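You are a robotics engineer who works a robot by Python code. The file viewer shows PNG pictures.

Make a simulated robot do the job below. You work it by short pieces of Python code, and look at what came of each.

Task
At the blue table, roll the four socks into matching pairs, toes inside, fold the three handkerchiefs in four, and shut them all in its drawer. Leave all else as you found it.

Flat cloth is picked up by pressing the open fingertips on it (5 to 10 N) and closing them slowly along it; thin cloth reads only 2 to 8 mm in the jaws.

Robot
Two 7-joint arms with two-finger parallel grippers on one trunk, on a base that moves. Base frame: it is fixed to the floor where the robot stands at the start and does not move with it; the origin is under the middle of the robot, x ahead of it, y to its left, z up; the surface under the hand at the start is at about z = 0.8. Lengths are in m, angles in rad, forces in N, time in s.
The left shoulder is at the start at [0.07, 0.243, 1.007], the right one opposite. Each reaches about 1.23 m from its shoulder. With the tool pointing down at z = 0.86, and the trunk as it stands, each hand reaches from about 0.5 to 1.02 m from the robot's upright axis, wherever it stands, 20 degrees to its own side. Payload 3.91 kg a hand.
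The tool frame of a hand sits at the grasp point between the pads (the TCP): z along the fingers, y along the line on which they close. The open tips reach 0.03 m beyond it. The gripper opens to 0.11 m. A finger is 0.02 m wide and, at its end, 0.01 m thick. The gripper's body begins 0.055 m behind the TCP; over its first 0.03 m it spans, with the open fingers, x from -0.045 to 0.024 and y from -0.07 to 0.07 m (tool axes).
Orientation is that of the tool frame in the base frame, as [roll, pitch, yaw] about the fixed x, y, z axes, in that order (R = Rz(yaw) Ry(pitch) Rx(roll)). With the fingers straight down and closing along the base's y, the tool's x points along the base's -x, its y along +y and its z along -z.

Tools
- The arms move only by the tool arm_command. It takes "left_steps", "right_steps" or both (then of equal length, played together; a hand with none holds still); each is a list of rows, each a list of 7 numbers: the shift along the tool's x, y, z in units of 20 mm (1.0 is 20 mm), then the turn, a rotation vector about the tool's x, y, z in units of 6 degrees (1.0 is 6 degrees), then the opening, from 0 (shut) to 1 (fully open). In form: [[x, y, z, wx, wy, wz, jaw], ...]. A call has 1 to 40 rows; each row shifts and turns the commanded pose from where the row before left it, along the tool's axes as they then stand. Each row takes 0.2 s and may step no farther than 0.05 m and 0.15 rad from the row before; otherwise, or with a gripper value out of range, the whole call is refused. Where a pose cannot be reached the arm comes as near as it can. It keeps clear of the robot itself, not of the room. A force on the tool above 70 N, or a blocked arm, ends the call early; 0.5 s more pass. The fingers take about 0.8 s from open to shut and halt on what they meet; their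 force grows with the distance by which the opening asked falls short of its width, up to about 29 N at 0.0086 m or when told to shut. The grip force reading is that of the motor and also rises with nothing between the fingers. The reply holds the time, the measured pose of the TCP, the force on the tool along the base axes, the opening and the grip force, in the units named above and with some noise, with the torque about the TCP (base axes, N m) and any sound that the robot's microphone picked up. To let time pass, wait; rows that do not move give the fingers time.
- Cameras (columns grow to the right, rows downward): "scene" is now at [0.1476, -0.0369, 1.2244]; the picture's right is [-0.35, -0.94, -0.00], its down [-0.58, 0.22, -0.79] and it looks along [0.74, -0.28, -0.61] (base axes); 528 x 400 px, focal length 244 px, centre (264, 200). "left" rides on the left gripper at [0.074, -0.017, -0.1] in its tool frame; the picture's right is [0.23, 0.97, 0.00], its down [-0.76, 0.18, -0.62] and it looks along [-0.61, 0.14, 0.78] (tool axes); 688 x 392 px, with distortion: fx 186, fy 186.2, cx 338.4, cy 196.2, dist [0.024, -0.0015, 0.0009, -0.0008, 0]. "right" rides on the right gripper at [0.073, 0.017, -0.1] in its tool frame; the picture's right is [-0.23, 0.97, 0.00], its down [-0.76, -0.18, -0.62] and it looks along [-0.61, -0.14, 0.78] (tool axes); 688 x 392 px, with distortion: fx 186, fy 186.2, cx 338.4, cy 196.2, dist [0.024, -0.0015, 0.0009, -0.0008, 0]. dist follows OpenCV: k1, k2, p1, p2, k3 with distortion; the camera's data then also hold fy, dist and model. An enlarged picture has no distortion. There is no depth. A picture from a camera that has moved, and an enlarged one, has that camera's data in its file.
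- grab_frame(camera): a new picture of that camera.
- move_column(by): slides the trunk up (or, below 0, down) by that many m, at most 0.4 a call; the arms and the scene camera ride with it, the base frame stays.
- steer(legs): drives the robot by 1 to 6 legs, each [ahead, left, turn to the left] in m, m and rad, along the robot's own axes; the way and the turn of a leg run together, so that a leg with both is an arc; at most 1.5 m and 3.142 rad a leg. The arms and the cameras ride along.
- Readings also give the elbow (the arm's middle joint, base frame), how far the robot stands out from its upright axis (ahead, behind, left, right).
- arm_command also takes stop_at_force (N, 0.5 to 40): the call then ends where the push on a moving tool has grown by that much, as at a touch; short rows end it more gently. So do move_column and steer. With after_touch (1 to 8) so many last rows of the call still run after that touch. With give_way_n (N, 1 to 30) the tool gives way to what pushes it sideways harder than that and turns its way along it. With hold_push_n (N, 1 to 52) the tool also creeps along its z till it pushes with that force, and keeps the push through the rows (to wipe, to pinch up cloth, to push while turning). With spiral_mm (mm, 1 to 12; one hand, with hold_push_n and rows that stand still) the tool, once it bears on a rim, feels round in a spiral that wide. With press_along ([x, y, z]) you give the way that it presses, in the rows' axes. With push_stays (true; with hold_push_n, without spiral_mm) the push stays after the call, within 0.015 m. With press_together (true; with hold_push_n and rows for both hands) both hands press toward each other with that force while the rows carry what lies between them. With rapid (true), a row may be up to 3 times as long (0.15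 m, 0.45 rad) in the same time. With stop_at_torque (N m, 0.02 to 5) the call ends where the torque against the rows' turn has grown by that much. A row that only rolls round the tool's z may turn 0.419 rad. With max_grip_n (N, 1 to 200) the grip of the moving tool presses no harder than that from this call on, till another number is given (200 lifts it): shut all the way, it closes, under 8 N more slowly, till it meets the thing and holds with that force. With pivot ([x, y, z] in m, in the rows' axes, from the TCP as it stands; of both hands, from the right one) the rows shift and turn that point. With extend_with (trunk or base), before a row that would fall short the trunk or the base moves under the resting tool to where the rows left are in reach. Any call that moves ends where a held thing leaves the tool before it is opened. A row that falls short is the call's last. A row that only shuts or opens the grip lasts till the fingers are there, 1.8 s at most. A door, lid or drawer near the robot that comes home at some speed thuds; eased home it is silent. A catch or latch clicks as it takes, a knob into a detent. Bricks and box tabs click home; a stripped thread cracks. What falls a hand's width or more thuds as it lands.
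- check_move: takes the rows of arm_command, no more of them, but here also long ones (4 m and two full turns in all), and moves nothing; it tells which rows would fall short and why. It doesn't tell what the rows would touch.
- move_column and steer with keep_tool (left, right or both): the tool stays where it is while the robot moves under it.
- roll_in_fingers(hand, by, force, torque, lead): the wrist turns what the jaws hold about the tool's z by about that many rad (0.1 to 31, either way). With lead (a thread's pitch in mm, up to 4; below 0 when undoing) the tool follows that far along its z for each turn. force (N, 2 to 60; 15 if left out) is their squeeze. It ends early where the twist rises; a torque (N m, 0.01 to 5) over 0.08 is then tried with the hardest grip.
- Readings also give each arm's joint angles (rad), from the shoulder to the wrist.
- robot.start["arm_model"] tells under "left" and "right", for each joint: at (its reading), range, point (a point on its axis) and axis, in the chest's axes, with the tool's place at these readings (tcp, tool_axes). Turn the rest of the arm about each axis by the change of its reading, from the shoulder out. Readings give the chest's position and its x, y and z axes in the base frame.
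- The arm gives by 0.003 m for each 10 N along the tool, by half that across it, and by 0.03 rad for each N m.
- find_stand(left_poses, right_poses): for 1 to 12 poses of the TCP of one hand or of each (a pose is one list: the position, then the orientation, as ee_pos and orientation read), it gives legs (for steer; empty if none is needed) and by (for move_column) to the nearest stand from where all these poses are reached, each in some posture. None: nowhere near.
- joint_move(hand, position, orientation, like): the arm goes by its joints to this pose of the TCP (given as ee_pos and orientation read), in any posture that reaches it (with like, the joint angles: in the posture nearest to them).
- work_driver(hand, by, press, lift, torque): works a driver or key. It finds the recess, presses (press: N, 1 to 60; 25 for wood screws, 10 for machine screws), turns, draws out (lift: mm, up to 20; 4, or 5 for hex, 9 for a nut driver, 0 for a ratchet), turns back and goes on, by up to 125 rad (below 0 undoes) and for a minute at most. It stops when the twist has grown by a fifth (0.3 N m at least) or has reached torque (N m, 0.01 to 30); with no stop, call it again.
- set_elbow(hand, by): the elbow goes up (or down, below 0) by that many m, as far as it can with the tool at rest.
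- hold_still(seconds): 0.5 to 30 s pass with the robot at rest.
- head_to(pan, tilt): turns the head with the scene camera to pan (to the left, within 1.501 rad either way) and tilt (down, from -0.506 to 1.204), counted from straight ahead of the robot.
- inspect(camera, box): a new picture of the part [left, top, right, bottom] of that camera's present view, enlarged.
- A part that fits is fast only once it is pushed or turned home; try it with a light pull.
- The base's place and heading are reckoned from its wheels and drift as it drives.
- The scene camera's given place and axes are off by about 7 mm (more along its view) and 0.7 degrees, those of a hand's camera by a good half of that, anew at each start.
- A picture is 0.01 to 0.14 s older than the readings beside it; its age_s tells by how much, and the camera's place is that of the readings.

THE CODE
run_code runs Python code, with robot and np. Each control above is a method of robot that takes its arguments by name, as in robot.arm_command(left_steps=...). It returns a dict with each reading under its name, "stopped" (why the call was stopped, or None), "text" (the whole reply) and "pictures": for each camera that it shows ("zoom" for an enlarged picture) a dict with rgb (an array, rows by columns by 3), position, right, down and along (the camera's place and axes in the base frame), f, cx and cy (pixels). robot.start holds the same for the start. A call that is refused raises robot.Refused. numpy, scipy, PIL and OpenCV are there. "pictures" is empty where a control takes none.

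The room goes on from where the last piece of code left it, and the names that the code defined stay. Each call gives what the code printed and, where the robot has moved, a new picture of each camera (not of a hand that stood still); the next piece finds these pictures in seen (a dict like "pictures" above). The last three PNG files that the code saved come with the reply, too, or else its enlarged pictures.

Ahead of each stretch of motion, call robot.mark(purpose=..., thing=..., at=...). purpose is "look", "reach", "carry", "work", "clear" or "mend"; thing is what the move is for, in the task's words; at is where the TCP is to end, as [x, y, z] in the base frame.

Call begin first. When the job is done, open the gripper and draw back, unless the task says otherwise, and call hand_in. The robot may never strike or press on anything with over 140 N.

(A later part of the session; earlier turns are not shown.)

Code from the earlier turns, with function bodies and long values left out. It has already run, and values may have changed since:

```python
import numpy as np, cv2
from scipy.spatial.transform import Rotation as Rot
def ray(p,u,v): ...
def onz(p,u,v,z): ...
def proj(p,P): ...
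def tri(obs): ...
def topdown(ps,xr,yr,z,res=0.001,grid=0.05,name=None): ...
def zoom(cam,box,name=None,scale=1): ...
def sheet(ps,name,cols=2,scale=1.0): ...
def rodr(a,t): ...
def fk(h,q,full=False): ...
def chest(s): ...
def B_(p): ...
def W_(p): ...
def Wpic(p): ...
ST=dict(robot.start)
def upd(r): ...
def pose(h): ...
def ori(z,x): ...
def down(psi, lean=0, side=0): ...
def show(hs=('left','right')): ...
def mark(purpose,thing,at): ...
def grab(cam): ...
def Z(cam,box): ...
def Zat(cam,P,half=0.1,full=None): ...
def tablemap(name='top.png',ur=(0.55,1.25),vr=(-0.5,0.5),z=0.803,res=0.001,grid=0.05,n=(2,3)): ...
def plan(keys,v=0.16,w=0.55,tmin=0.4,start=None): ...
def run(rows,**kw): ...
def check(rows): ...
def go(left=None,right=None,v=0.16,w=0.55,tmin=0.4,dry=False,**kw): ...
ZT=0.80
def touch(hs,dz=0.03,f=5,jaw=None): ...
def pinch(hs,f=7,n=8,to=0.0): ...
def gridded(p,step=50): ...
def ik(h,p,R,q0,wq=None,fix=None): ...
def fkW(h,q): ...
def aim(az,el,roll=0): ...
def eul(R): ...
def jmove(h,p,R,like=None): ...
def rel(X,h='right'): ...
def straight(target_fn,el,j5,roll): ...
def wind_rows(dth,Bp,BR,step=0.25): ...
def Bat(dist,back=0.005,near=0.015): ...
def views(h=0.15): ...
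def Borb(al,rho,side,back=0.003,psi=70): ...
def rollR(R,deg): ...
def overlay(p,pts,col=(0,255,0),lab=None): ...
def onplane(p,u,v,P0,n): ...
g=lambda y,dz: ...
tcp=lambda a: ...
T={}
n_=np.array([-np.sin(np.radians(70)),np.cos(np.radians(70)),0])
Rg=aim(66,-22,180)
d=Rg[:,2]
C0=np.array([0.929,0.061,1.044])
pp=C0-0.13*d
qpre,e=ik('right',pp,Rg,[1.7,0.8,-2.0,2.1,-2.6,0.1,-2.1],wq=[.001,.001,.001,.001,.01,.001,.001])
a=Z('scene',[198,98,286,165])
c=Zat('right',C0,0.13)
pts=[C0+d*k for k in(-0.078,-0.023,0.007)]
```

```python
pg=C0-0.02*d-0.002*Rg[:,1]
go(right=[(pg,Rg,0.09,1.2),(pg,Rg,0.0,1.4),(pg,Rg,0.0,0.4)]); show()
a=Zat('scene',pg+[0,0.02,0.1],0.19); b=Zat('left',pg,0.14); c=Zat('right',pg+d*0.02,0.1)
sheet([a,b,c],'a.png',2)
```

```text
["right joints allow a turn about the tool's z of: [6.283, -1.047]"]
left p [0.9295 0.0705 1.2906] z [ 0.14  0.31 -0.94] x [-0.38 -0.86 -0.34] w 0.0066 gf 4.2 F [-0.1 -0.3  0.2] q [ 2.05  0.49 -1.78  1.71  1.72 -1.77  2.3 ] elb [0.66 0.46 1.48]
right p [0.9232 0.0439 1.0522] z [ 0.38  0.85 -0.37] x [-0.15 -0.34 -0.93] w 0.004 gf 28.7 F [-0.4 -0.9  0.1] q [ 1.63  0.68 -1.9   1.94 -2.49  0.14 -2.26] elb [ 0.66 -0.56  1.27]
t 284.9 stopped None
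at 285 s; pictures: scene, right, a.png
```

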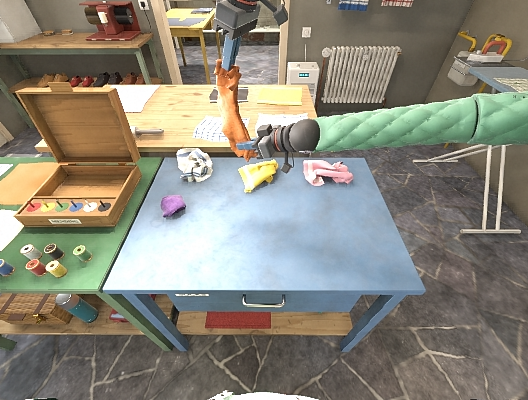

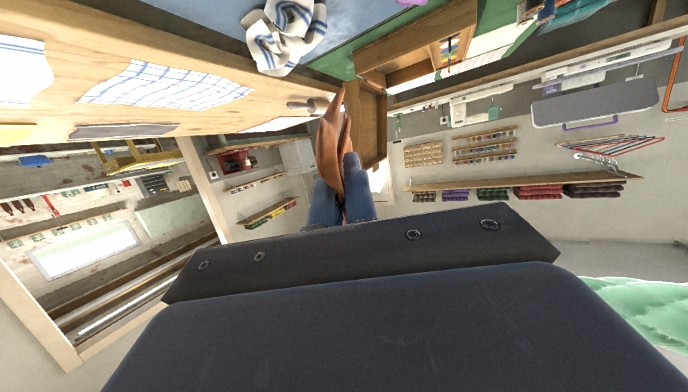

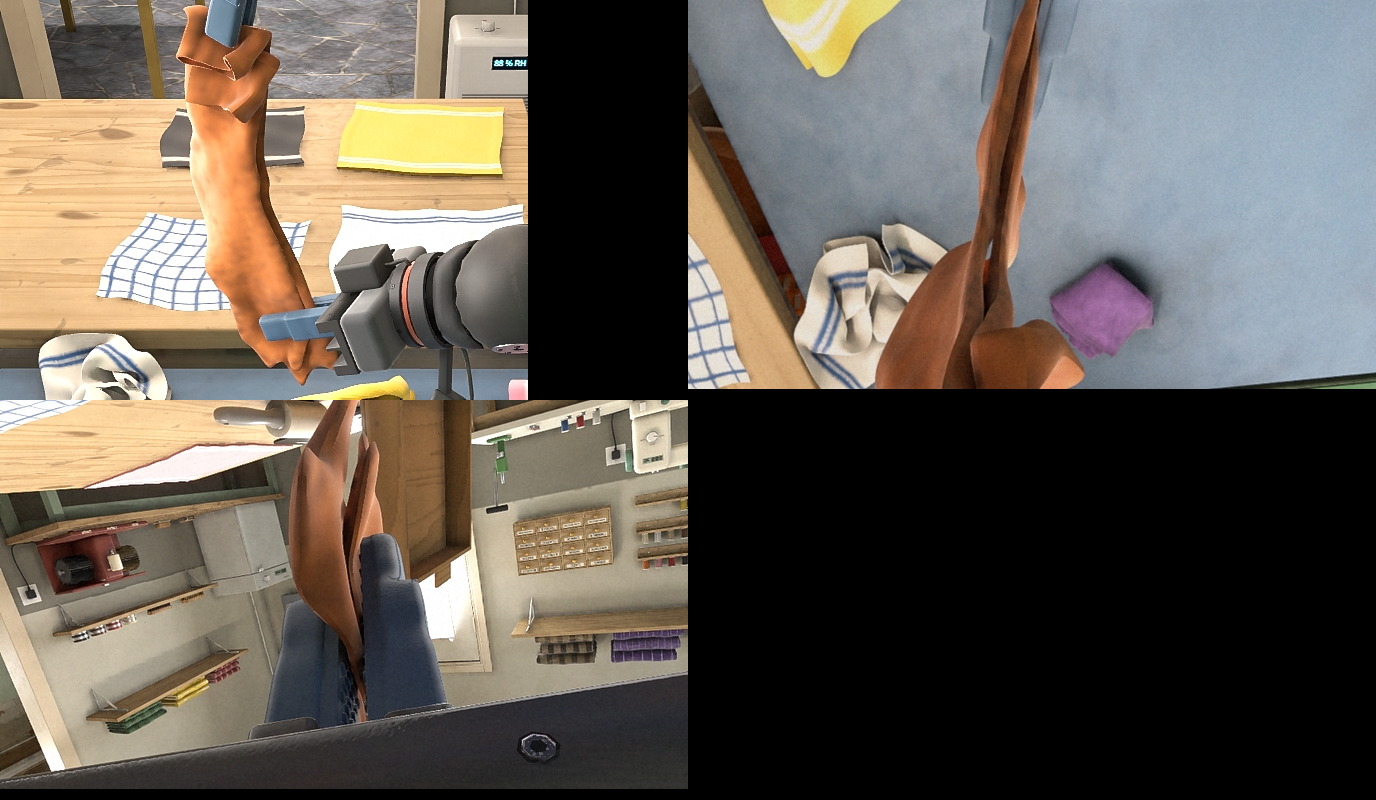

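```python
pl,Rl=pose('left'); Bt=pl+0.03*Rl[:,2]
q,(P,O,pts),c_=straight(lambda R:Bt+0.205*R[:,0]+0.03*R[:,2],-14,-2.55,180)
q0=np.array(ST['right_joint angles'])
print(np.round(q,2),[round(float(np.linalg.norm(fkW('right',q0+(q-q0)*s)[0]-0.02*fkW('right',q0+(q-q0)*s)[1][:,2]-Bt)),3) for s in np.linspace(0,1,5)])
mark('work','roll the orange socks',P)
jmove('right',P,O,q)
pA,RA=pose('right'); dA=RA[:,2]; upA=-RA[:,0]; nearA=np.cross(upA,dA); print(nearA,RA.T@(Bt-pA))
a0=Zat('scene',pA+[0,0.02,0.1],0.19)
run(wind_rows(np.pi,Bat(0.167,-0.032,0.0),down(71))); show(); a,b,c=views(0.16)
sheet([a0,a,b,c],'a.png',2)
```

```text
[ 1.53  0.67 -1.81  1.89 -2.55  0.   -2.29] [0.21, 0.209, 0.207, 0.206, 0.205]
[]
[-9.44522712e-01  3.28445886e-01  3.82902225e-04] [-0.20480694 -0.0002248  -0.02873737]
["left joints allow a turn about the tool's z of: [5.236, -0.698]", "right joints allow a turn about the tool's z of: [2.967, -4.189]"]
left p [0.9303 0.0686 1.2563] z [-0.01 -0.   -1.  ] x [-0.33 -0.94  0.  ] w 0.0043 gf 28.5 F [ 0.1 -0.1 -1.1] q [ 1.93  0.58 -1.68  1.7   1.87 -1.62  2.35] elb [0.67 0.5  1.42]
right p [0.9268 0.0607 1.057 ] z [ 0.31  0.92 -0.24] x [0.08 0.23 0.97] w 0.0042 gf 29.2 F [-0.8 -0.6  1.1] q [ 1.75  0.6  -2.09  1.9  -1.54 -0.2  -0.03] elb [ 0.67 -0.53  1.32]
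t 289.7 stopped None
at 290 s; pictures: scene, right, left, a.png
```

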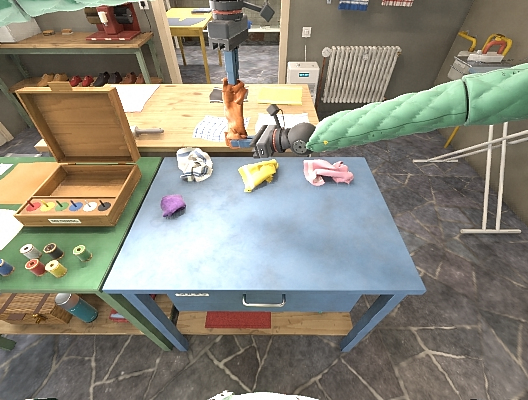

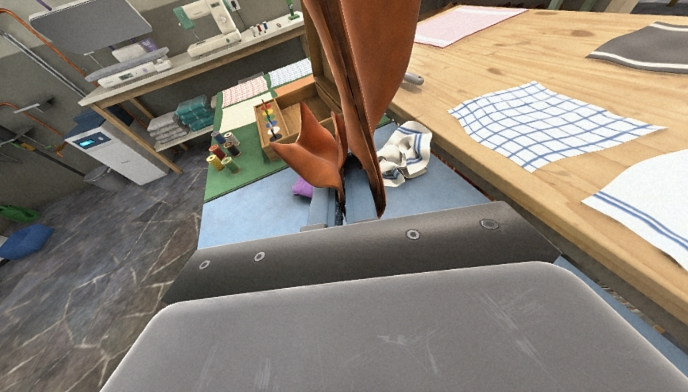

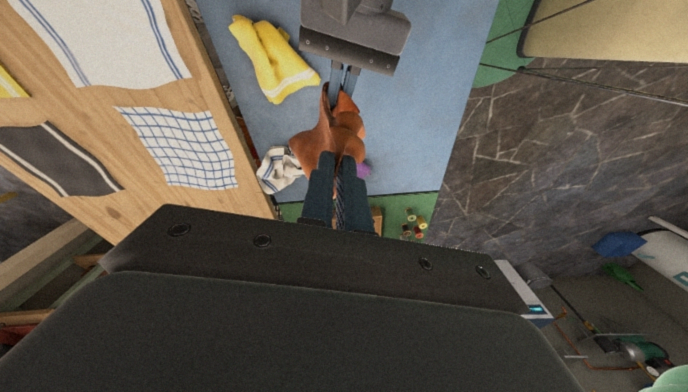

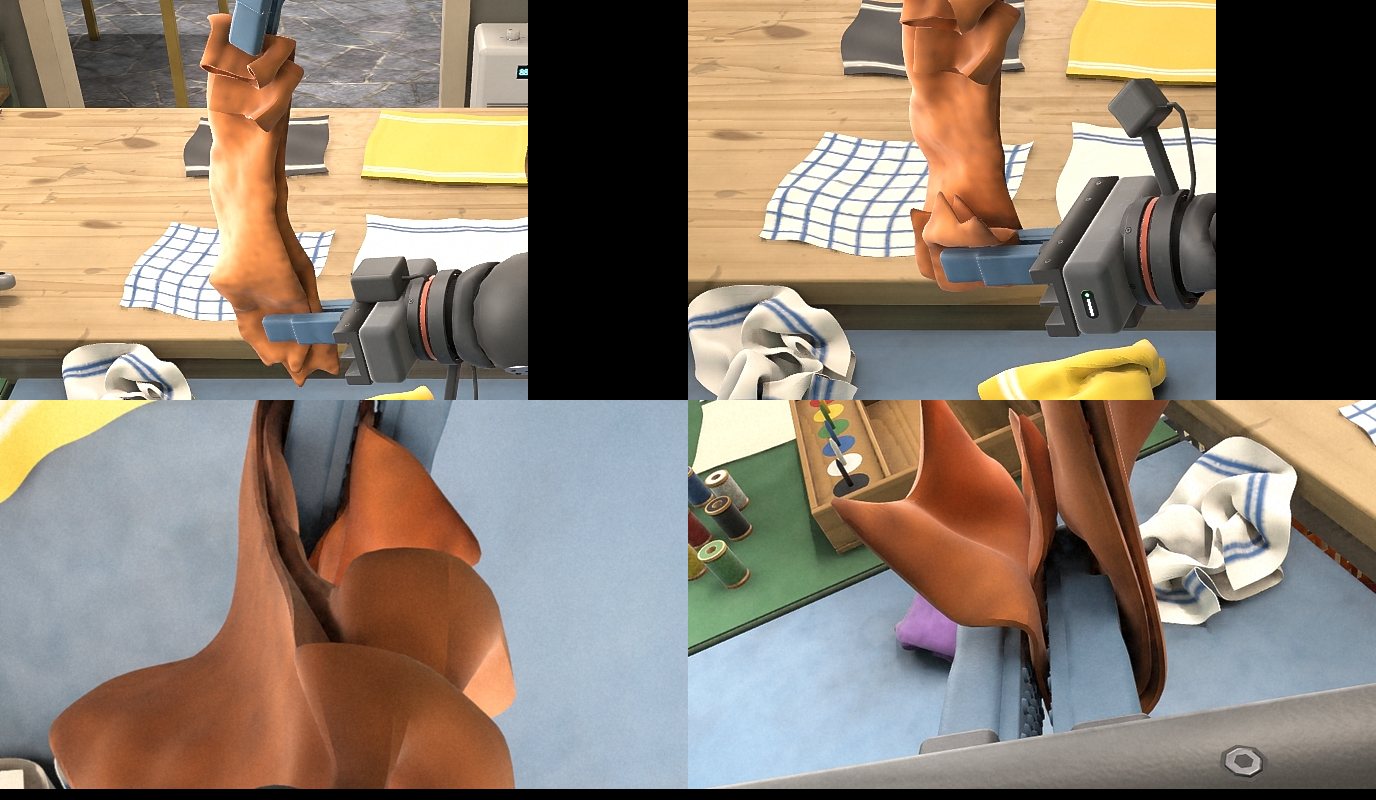

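```python
run(wind_rows(np.radians(160),Bat(0.108,-0.024,0.004),down(71))); show(); a,b,c=views(0.12)
```

```text
["left joints allow a turn about the tool's z of: [5.411, -0.698]", "right joints allow a turn about the tool's z of: [0.175, -6.283]"]
left p [0.9232 0.0636 1.1973] z [ 0. -0. -1.] x [-0.33 -0.94  0.  ] w 0.0043 gf 29.1 F [ 0.8 -0.2 -1.6] q [ 1.88  0.59 -1.71  1.75  1.81 -1.55  2.39] elb [0.67 0.51 1.39]
right p [0.9274 0.0601 1.057 ] z [ 0.31  0.92 -0.24] x [ 0.25 -0.32 -0.91] w 0.004 gf 29.4 F [-0.9 -0.8  1.5] q [ 1.77  0.59 -2.12  1.89 -1.55 -0.22  2.8 ] elb [ 0.68 -0.53  1.33]
t 292.8 stopped None
at 293 s; pictures: scene, right, left, a.png
```

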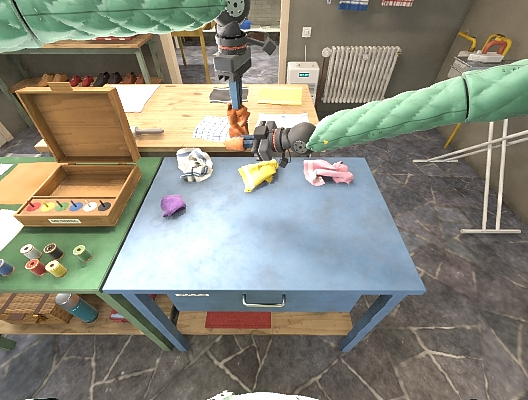

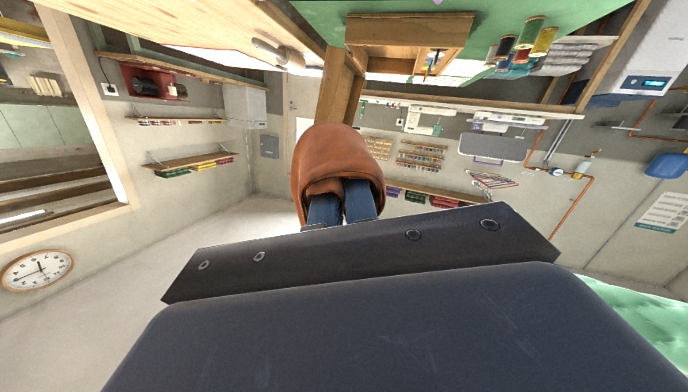

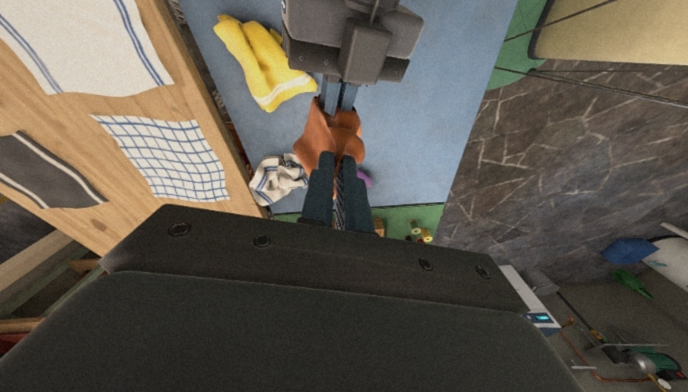

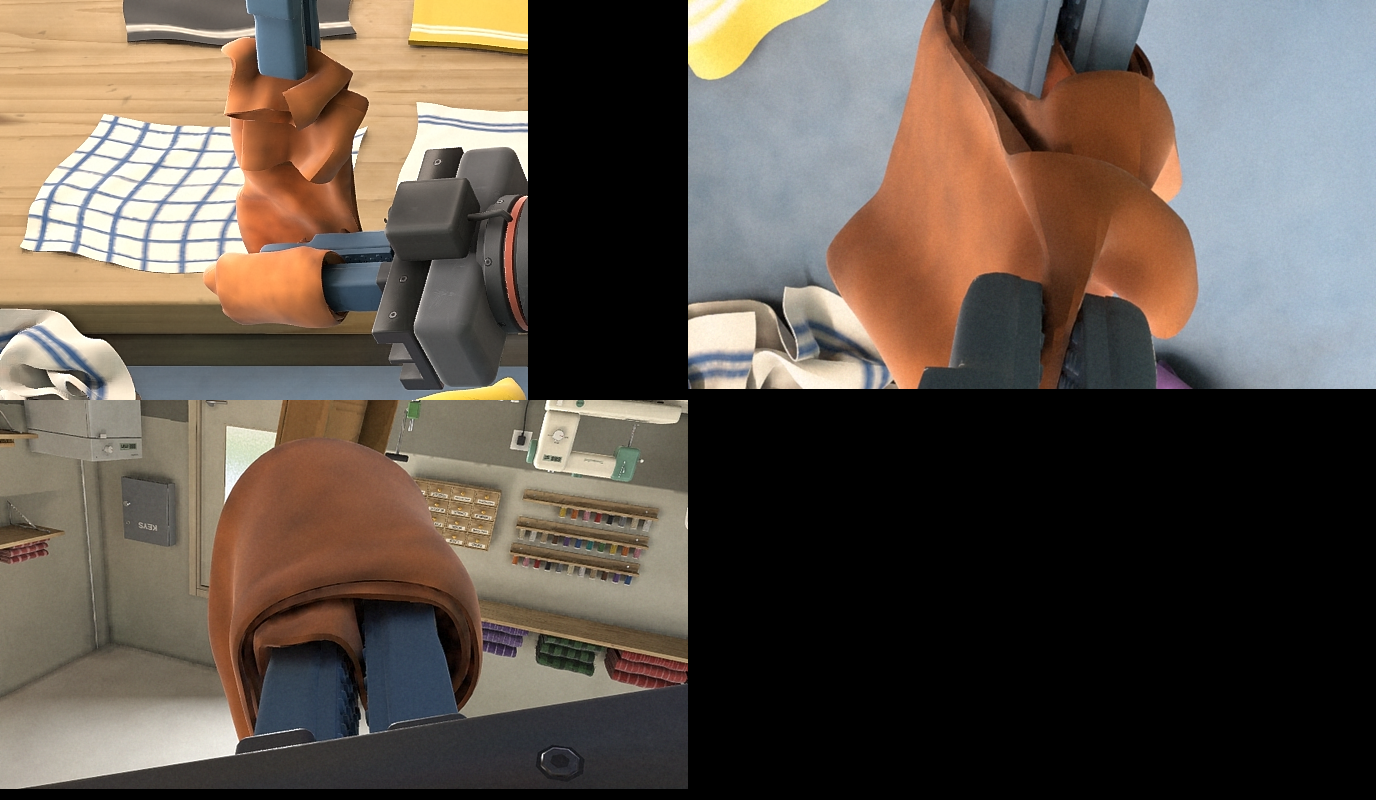

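```python
show()
pr,Rr=pose('right')
mark('work','roll the orange socks',Borb(85,0.063,30,back=-0.006)[0])
kl=[Borb(30,0.091,12,back=-0.015,psi=71),Borb(58,0.076,22,back=-0.009,psi=71),Borb(85,0.063,30,back=-0.006,psi=71)]
go(left=kl,tmin=0.7); show()
pl,Rl=pose('left')
pre=Borb(0,0.065,0,back=0.042,psi=71)
mark('clear','cuffs of the orange socks',pre[0])
k=[(pl+0.006*Rl[:,1],Rl,0.04,0.9),(pl+0.006*Rl[:,1]-0.04*Rl[:,2],down(71,side=22),0.06,0.7),(pre[0],pre[1],0.10,1.0)]
go(left=k); show(); a,b,c=views(0.17)
```

```text
left p [0.9232 0.0636 1.1973] z [ 0. -0. -1.] x [-0.33 -0.94  0.  ] w 0.0043 gf 29.1 F [ 0.8 -0.2 -1.6] q [ 1.88  0.59 -1.71  1.75  1.81 -1.55  2.39] elb [0.67 0.51 1.39]
right p [0.9274 0.0601 1.057 ] z [ 0.31  0.92 -0.24] x [ 0.25 -0.32 -0.91] w 0.004 gf 29.4 F [-0.9 -0.8  1.5] q [ 1.77  0.59 -2.12  1.89 -1.55 -0.22  2.8 ] elb [ 0.68 -0.53  1.33]
t 292.8 stopped None
["left joints allow a turn about the tool's z of: [6.109, -0.349]"]
left p [0.8521 0.0803 1.0893] z [ 0.47 -0.16 -0.87] x [-0.32 -0.95  0.  ] w 0.0042 gf 28.9 F [ 0.8 -0.4  1. ] q [ 1.77  0.78 -1.79  2.19  1.14 -1.19  2.77] elb [0.63 0.59 1.33]
right p [0.9272 0.0608 1.0565] z [ 0.31  0.92 -0.24] x [ 0.25 -0.33 -0.91] w 0.004 gf 29.4 F [-1.2 -0.9 -0.5] q [ 1.77  0.59 -2.12  1.89 -1.56 -0.22  2.8 ] elb [ 0.68 -0.52  1.33]
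t 295.9 stopped None
["left joints allow a turn about the tool's z of: [5.236, -0.698]"]
left p [0.9442 0.1119 1.1393] z [-0.  0. -1.] x [-0.33 -0.94  0.  ] w 0.1002 gf 0.0 F [ 0.2 -0.3  0.2] q [ 1.84  0.65 -1.78  1.74  1.76 -1.49  2.31] elb [0.66 0.53 1.37]
right p [0.9273 0.0603 1.0567] z [ 0.31  0.92 -0.24] x [ 0.25 -0.33 -0.91] w 0.004 gf 29.3 F [-0.4 -0.9 -0.5] q [ 1.78  0.59 -2.12  1.89 -1.55 -0.22  2.79] elb [ 0.68 -0.53  1.33]
t 299.6 stopped None
at 300 s; pictures: scene, left, a.png
```

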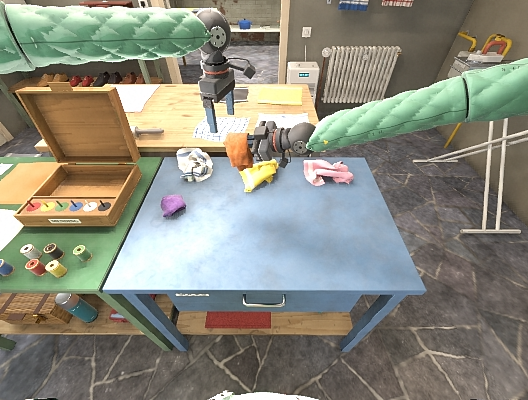

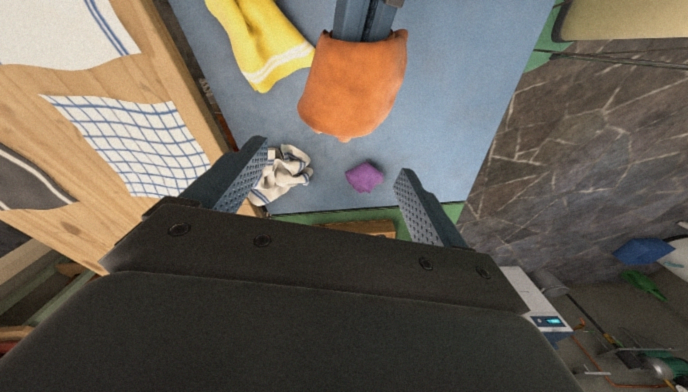

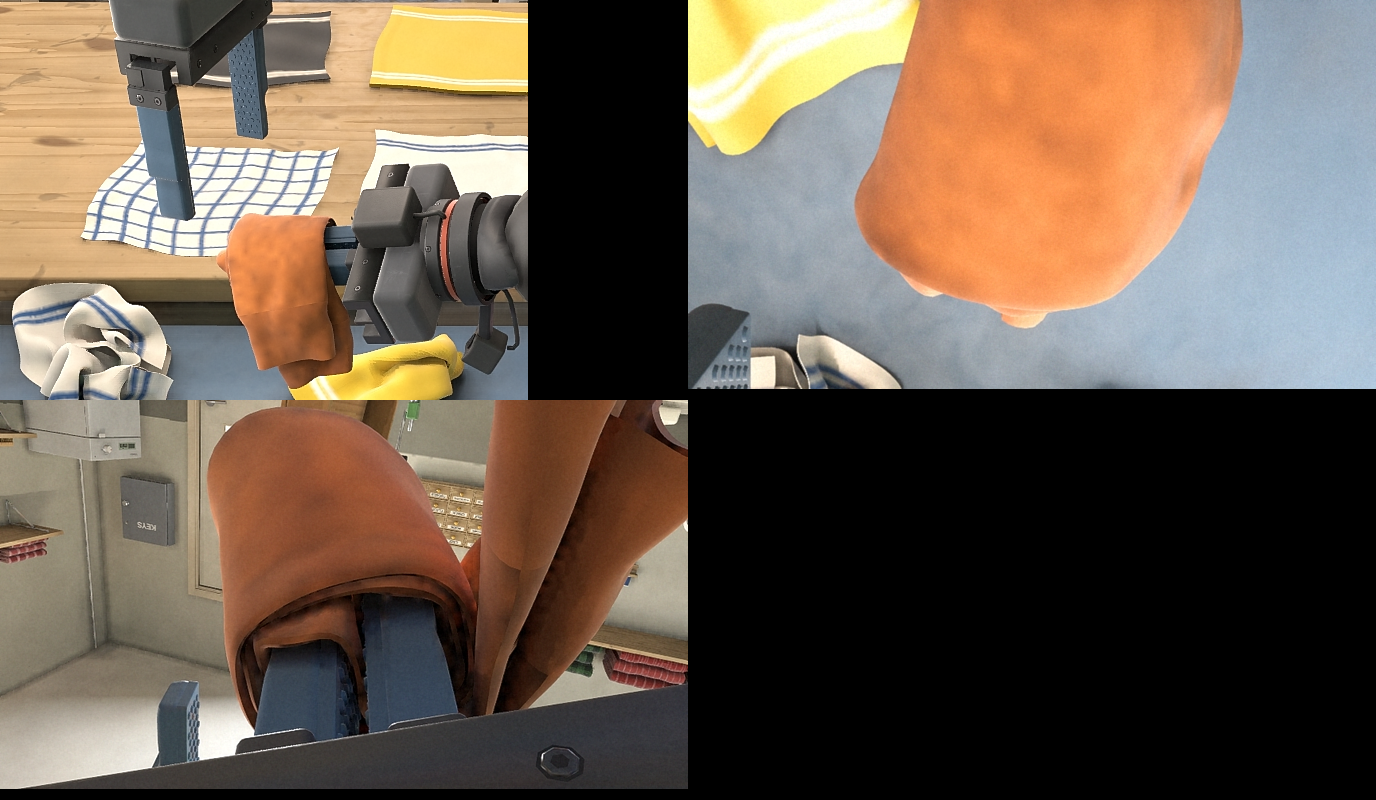

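```python
Rn=rollR(RA,340+105); qn=np.array([1.53,0.67,-1.81,1.89,0.35,0.0,2.58])
P,O,_=fkW('right',qn); print(P-pA,Rot.from_matrix(O.T@Rn).as_rotvec())
mark('work','roll the orange socks',pA)
jmove('right',pA,Rn,qn); show(); a,b,c=views(0.12)
tip=pA+0.03*dA
pts=[tip+dA*k+nearA*n for k in(-0.055,0,0.02) for n in(-0.03,0,0.03)]
sheet([overlay(a,pts),overlay(b,pts),overlay(c,pts)],'a.png',2)
```

```text
[ 0.00241849  0.00149993 -0.00310068] [-0.00475412  0.00050039 -0.00129065]
[]
left p [0.9446 0.112  1.1396] z [ 0.  0. -1.] x [-0.33 -0.94 -0.  ] w 0.1002 gf 0.2 F [ 0.  -0.1  0.4] q [ 1.83  0.65 -1.77  1.74  1.76 -1.5   2.31] elb [0.66 0.53 1.37]
right p [0.9265 0.0596 1.0566] z [ 0.32  0.92 -0.24] x [-0.95  0.31 -0.09] w 0.004 gf 29.3 F [-0.8 -0.9 -0.3] q [ 1.54  0.68 -1.81  1.9   0.32  0.    2.61] elb [ 0.66 -0.56  1.23]
t 304.8 stopped None
at 305 s; pictures: scene, right, a.png
```

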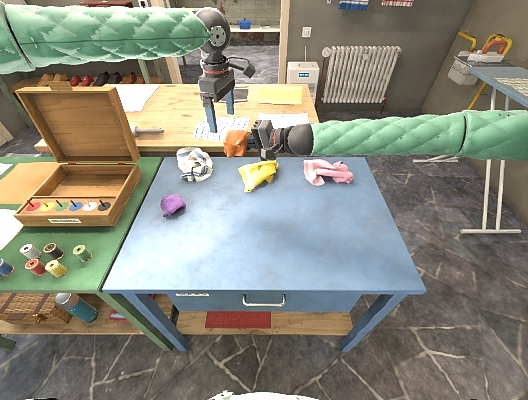

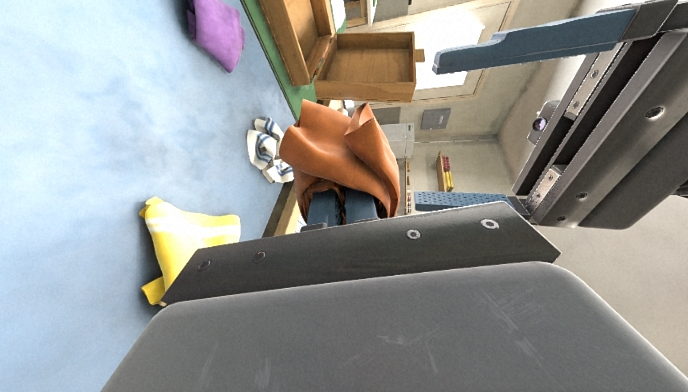

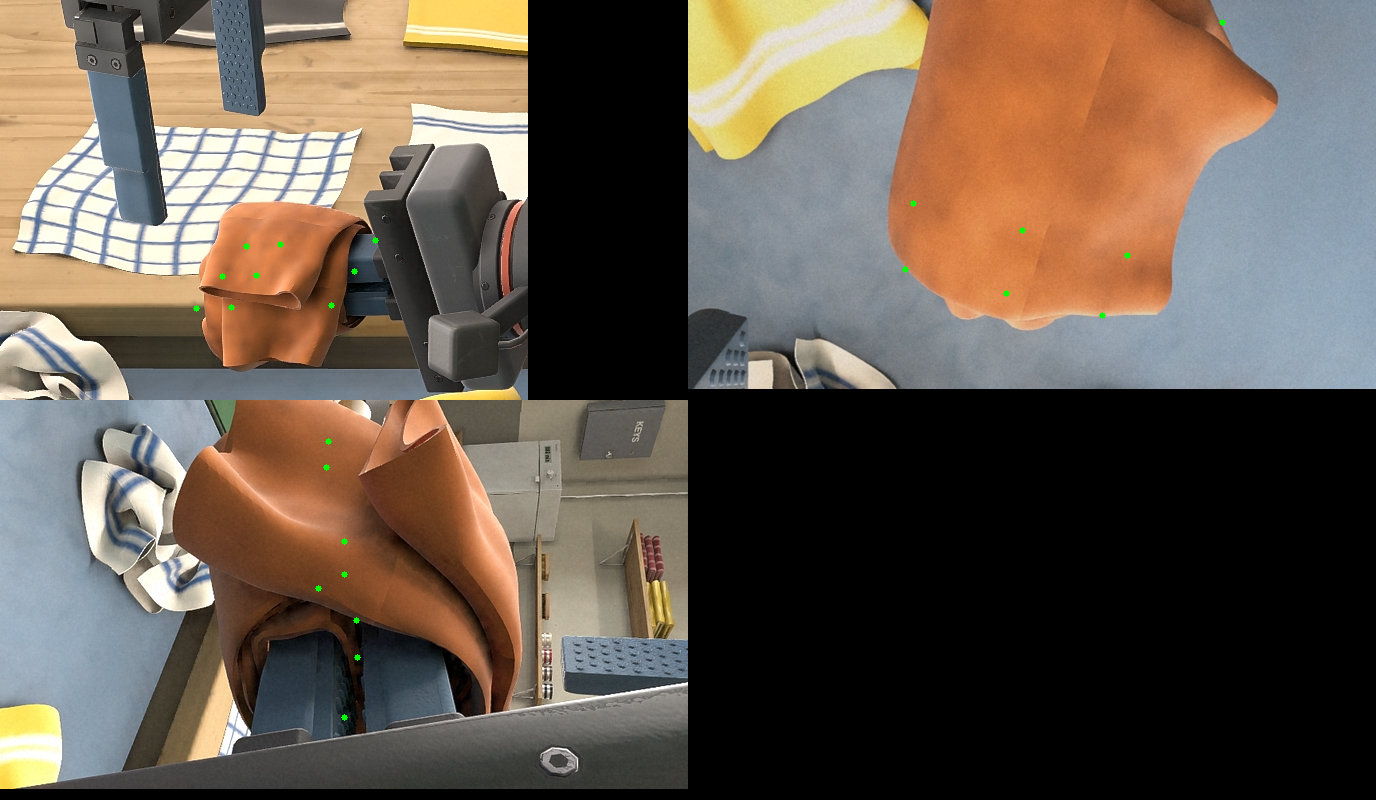

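```python
Rb=down(71,lean=-13,side=-8); gc=tip+0.0135*dA
g=lambda y,dz: gc+y*Rb[:,1]+(dz-0.03)*Rb[:,2]
mark('reach','orange roll',g(0,0.02))
k=[(g(-0.005,-0.035),Rb,0.086,0.8),(g(-0.005,0.02),Rb,0.08,0.9),(g(0,0.02),Rb,0.04,0.6),(g(0,0.02),Rb,0.0,1.0),(None,None,0.0,0.4)]
go(left=k,dry=True)
go(left=k); show(); a,b,c=views(0.12)
```

```text
19 rows; every row is in reach
["left joints allow a turn about the tool's z of: [5.236, -0.873]"]
left p [0.9425 0.1043 1.0554] z [-0.21 -0.16 -0.97] x [-0.32 -0.92  0.22] w 0.0075 gf 20.1 F [-0.8 10.1 -0.2] q [ 1.68  0.65 -1.74  1.66  1.9  -1.43  2.2 ] elb [0.67 0.53 1.3 ]
right p [0.9271 0.0556 1.0572] z [ 0.32  0.92 -0.24] x [-0.95  0.31 -0.09] w 0.004 gf 28.4 F [  0.3 -10.9   0.9] q [ 1.54  0.68 -1.81  1.9   0.32 -0.    2.61] elb [ 0.66 -0.56  1.23]
t 309.4 stopped None
at 311 s; pictures: scene, right, left, a.png
```

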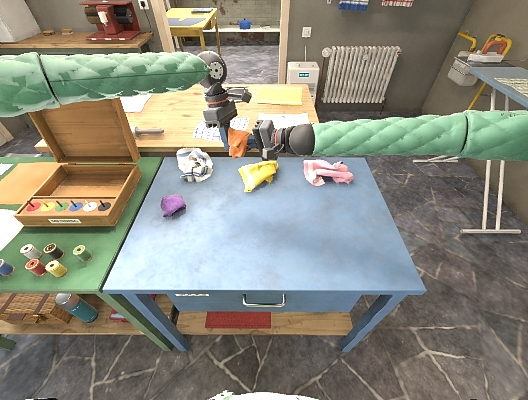

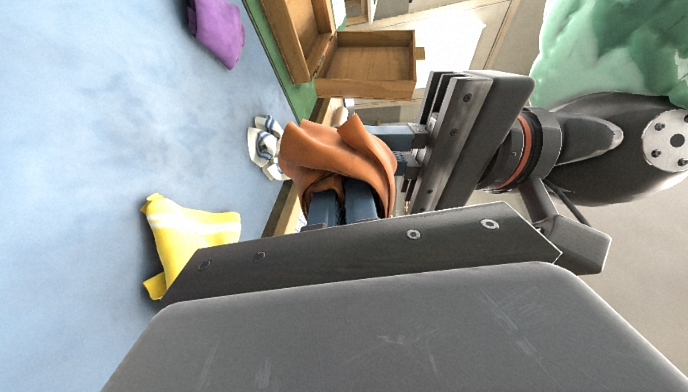

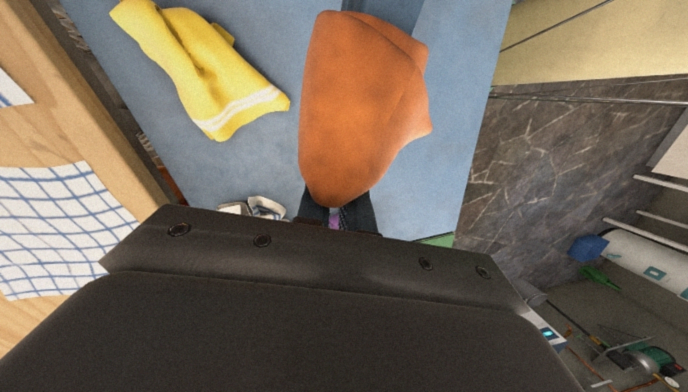

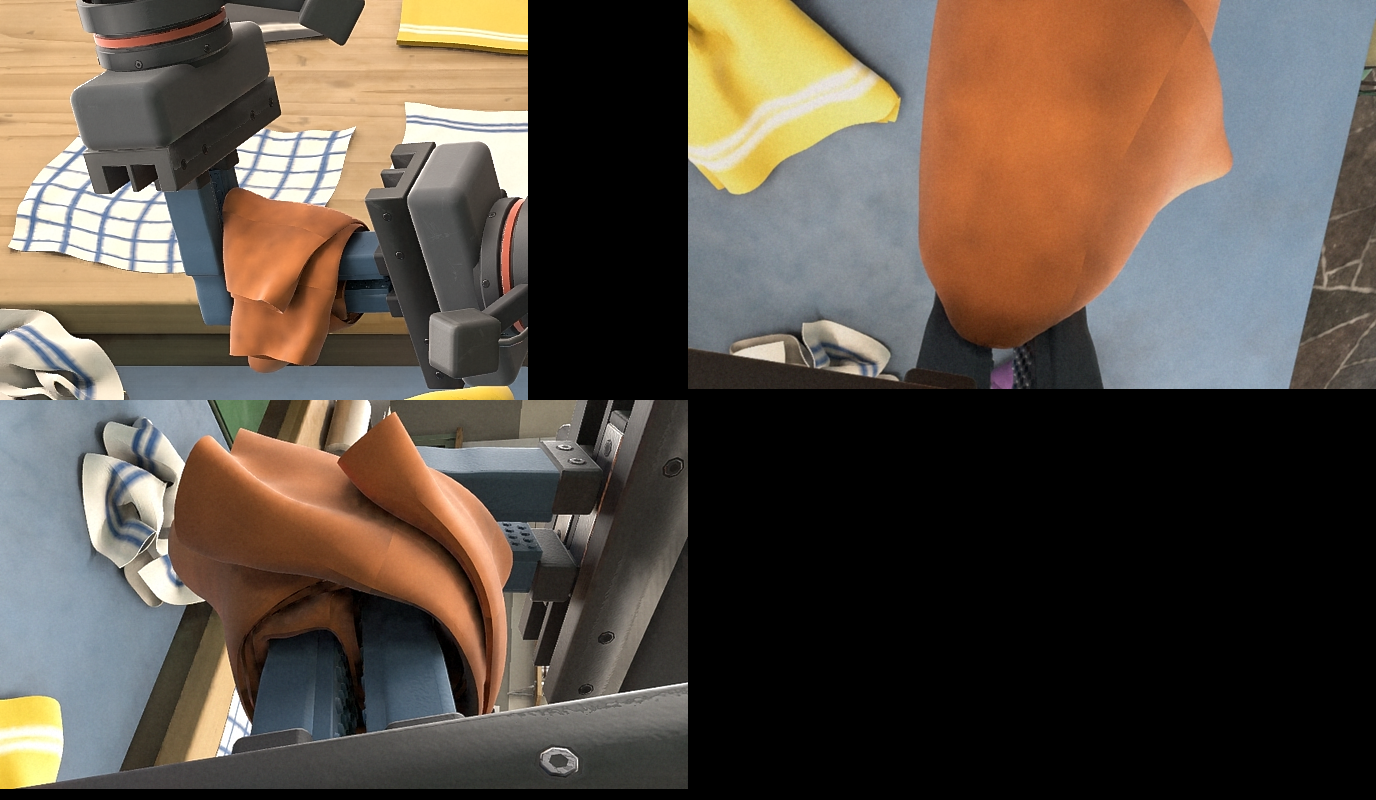

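```python
pl,Rl=pose('left'); pr,Rr=pose('right')
mark('work','slide the orange roll off the fingers',pl+0.072*dA)
run({'right':[[0,0,0,0,0,0,0.0095/0.11]]*3})
go(left=[(pl+0.072*dA,Rl,0.0,2.4)]); show()
pl2,_=pose('left'); pr,Rr=pose('right')
a=Zat('scene',(pl2+pr)/2,0.1); b=Zat('left',pl2-0.04*dA,0.12); c=Zat('right',pr+0.04*dA,0.08); sheet([a,b,c],'a.png',2)
```

```text
["right joints allow a turn about the tool's z of: [2.793, -6.283]"]
["left joints allow a turn about the tool's z of: [5.061, -1.222]"]
left p [0.9649 0.1682 1.0378] z [-0.2  -0.16 -0.97] x [-0.32 -0.92  0.22] w 0.0061 gf 15.6 F [ 0.  -0.1 -0.1] q [ 1.67  0.71 -1.76  1.62  1.9  -1.44  2.09] elb [0.65 0.56 1.29]
right p [0.9261 0.0604 1.0565] z [ 0.32  0.91 -0.24] x [-0.95  0.31 -0.09] w 0.0098 gf 0.1 F [-0.4 -1.  -0.3] q [ 1.54  0.68 -1.81  1.9   0.32 -0.01  2.61] elb [ 0.66 -0.56  1.23]
t 315.0 stopped None
at 315 s; pictures: scene, right, left, a.png
```

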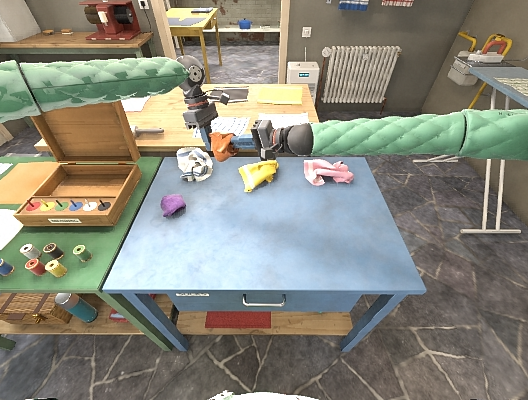

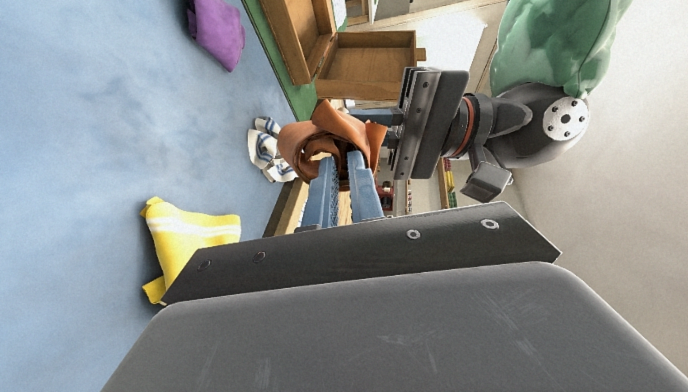

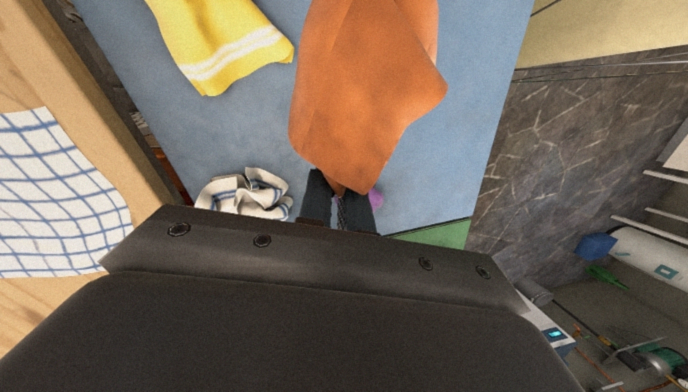

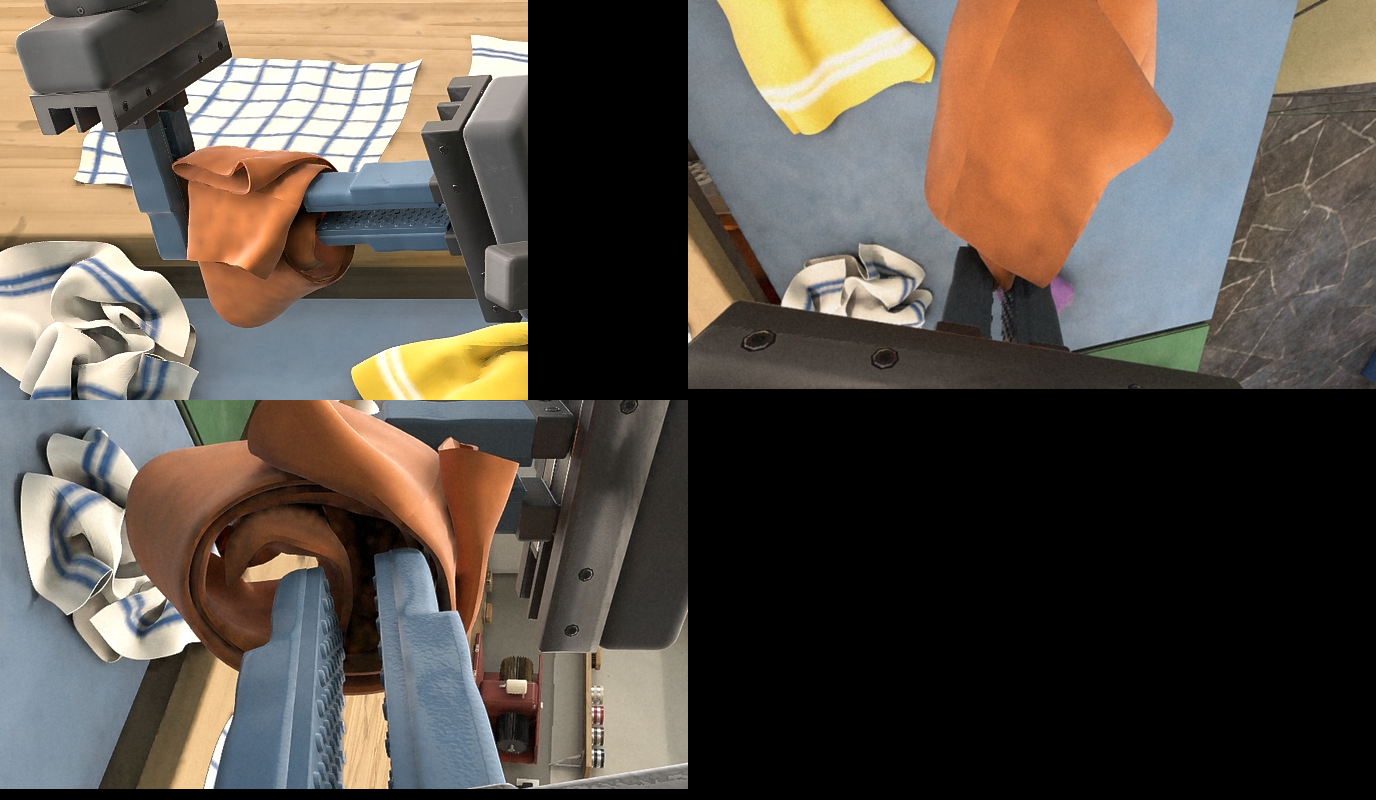

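```python
pl,Rl=pose('left')
Rd=down(68,side=40); nd=down(68)[:,1]
ax=np.array([0.765,0.355,ZT+0.029])
tcp=lambda a:a-0.010*Rd[:,2]
mark('carry','orange roll',tcp(ax))
k=[(pl+0.03*dA,down(71,lean=-13,side=12),0.0,0.9),(np.array([0.89,0.27,0.99]),down(69,lean=-8,side=36),0.0),(tcp(ax-0.01*nd+[0,0,0.06]),Rd,0.0),(tcp(ax+[0,0,0.012]),Rd,0.0,0.8)]
go(left=k,dry=True)
go(left=k,v=0.12); show(['left'])
sheet([Zat('scene',ax-[0.02,0.04,0],0.1),Zat('right',ax-[0.02,0.04,0],0.1),Zat('left',ax-[0.02,0.04,0],0.12)],'a.png',2)
```

```text
18 rows; every row is in reach
["left joints allow a turn about the tool's z of: [5.76, -0.524]"]
left p [0.7589 0.3578 0.8493] z [ 0.59 -0.24 -0.77] x [-0.37 -0.93  0.  ] w 0.0051 gf 28.9 F [ 0.1 -0.3  0.3] q [ 1.3   1.37 -1.88  2.25  0.52 -0.67  2.57] elb [0.36 0.76 1.21]
t 319.8 stopped None
at 320 s; pictures: scene, left, a.png
```

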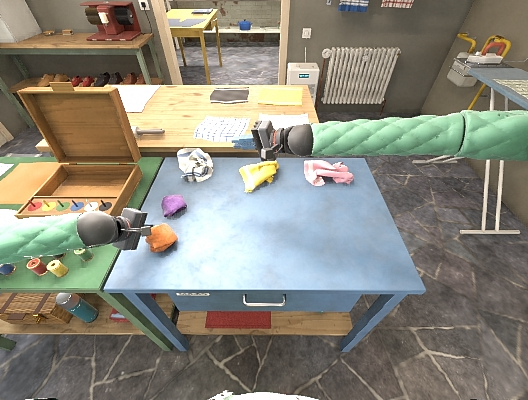

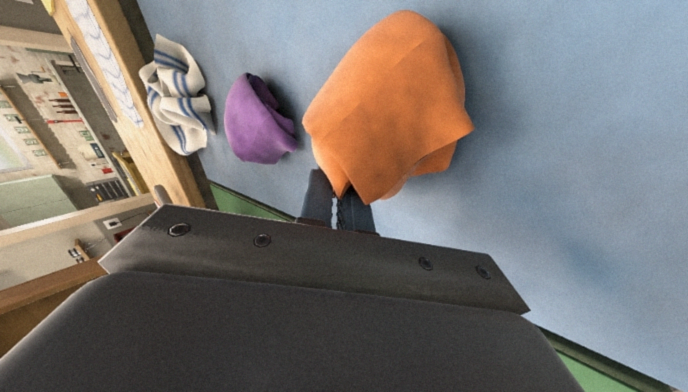

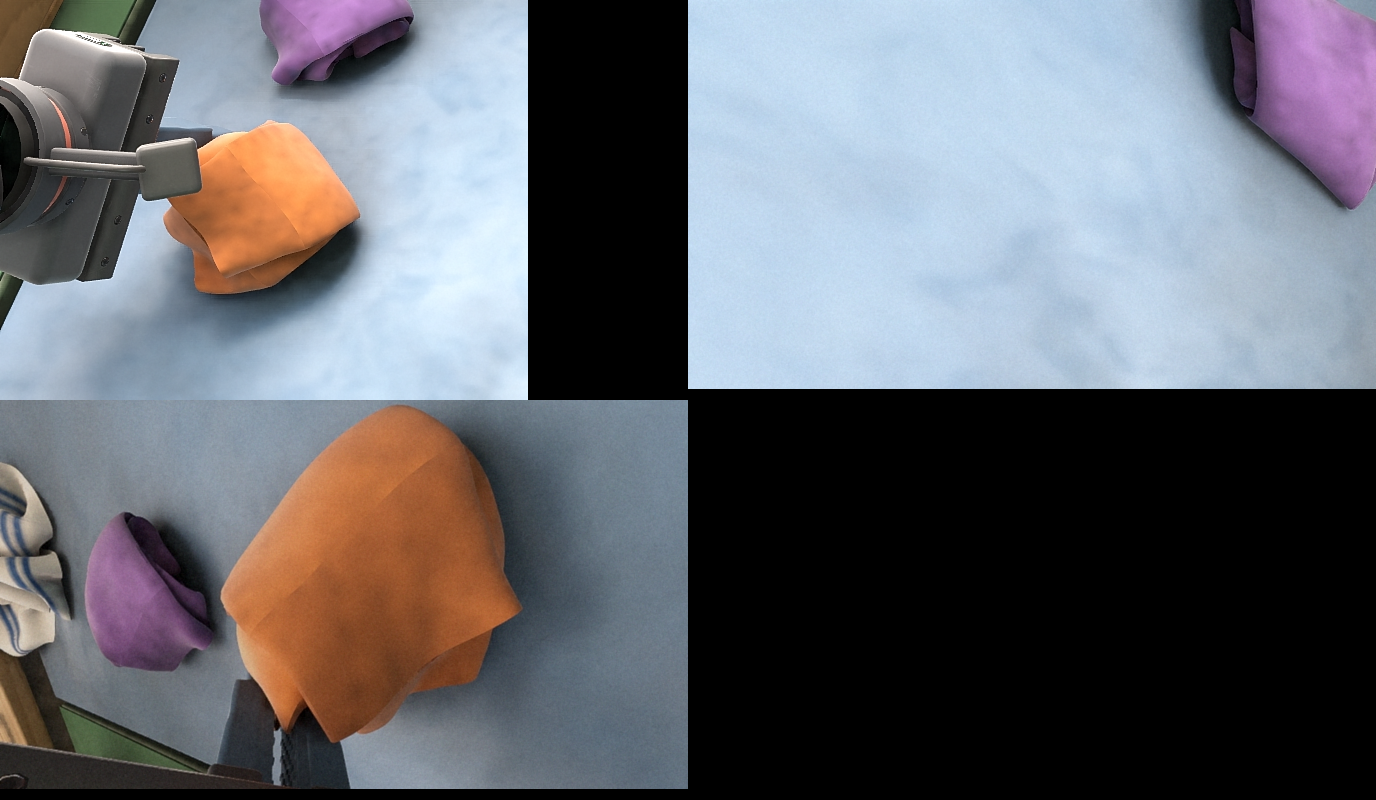

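```python
pl,Rl=pose('left')
p0=pl+np.array([0,0,-0.011])-0.012*Rl[:,0]
go(left=[(p0,Rl,0.0,0.7)])
pl,Rl=pose('left')
p1=pl-0.006*Rl[:,1]; p2=p1-0.03*Rl[:,0]+[0,0,0.008]
mark('clear','orange roll',[0.76,0.39,0.94])
k=[(p1,Rl,0.035,1.0),(p2,Rl,0.04,0.7),(np.array([0.76,0.39,0.94]),down(50,side=15),0.05,1.0)]
go(left=k); show(['left'])
sheet([Zat('scene',ax-[0.02,0.04,0],0.07),Zat('left',ax-[0.0,0.02,0],0.15)],'a.png',2)
```

```text
["left joints allow a turn about the tool's z of: [5.76, -0.524]"]
["left joints allow a turn about the tool's z of: [4.712, -1.222]"]
left p [0.7591 0.39   0.9403] z [ 0.2  -0.17 -0.96] x [-0.64 -0.77 -0.  ] w 0.0499 gf 0.1 F [ 0.3 -0.5 -0.3] q [ 1.6   1.37 -1.88  2.2   1.34 -1.07  1.74] elb [0.36 0.76 1.25]
t 324.6 stopped None
at 325 s; pictures: scene, left, a.png
```

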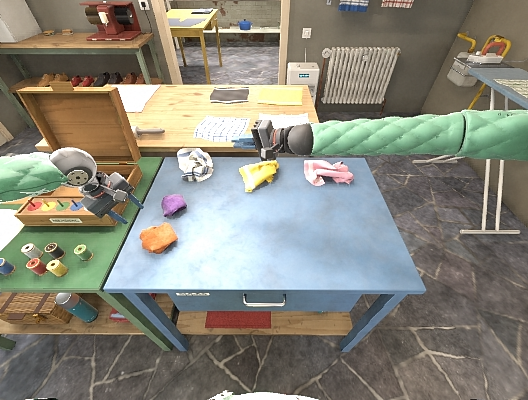

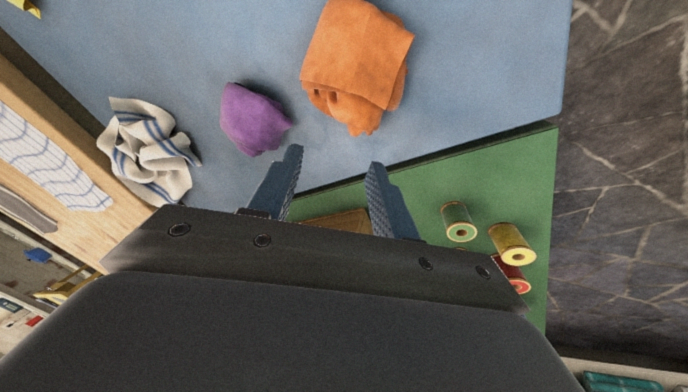

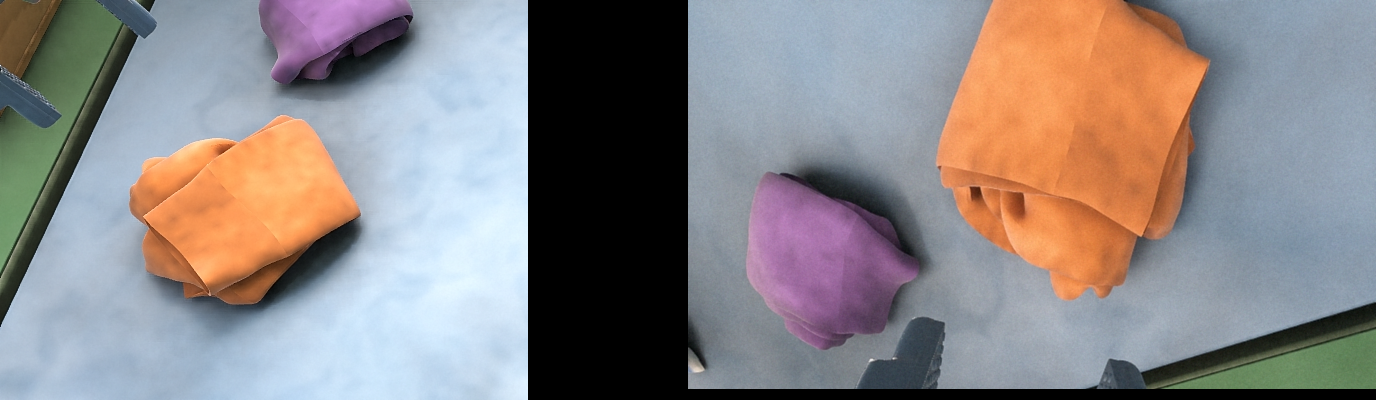

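```python
HY=np.array([1.07,0.02,0.82]);HP=np.array([1.08,-0.27,0.82]);HW=np.array([1.1,0.28,0.83])
ya=Zat('scene',HY,0.12); yb=Zat('right',HY,0.13); pa=Zat('scene',HP,0.12); wa=Zat('scene',HW,0.12); wb=Zat('right',HW,0.1); wc=Zat('left',HW,0.1)
sheet([ya,yb],'a.png',2,1.3); sheet([wa,wb,wc,pa],'b.png',2,1.2)
M3,ps3=tablemap(name='top.png',ur=(0.58,1.22))
```

```text
at 325 s; pictures: a.png, b.png, top.png
```

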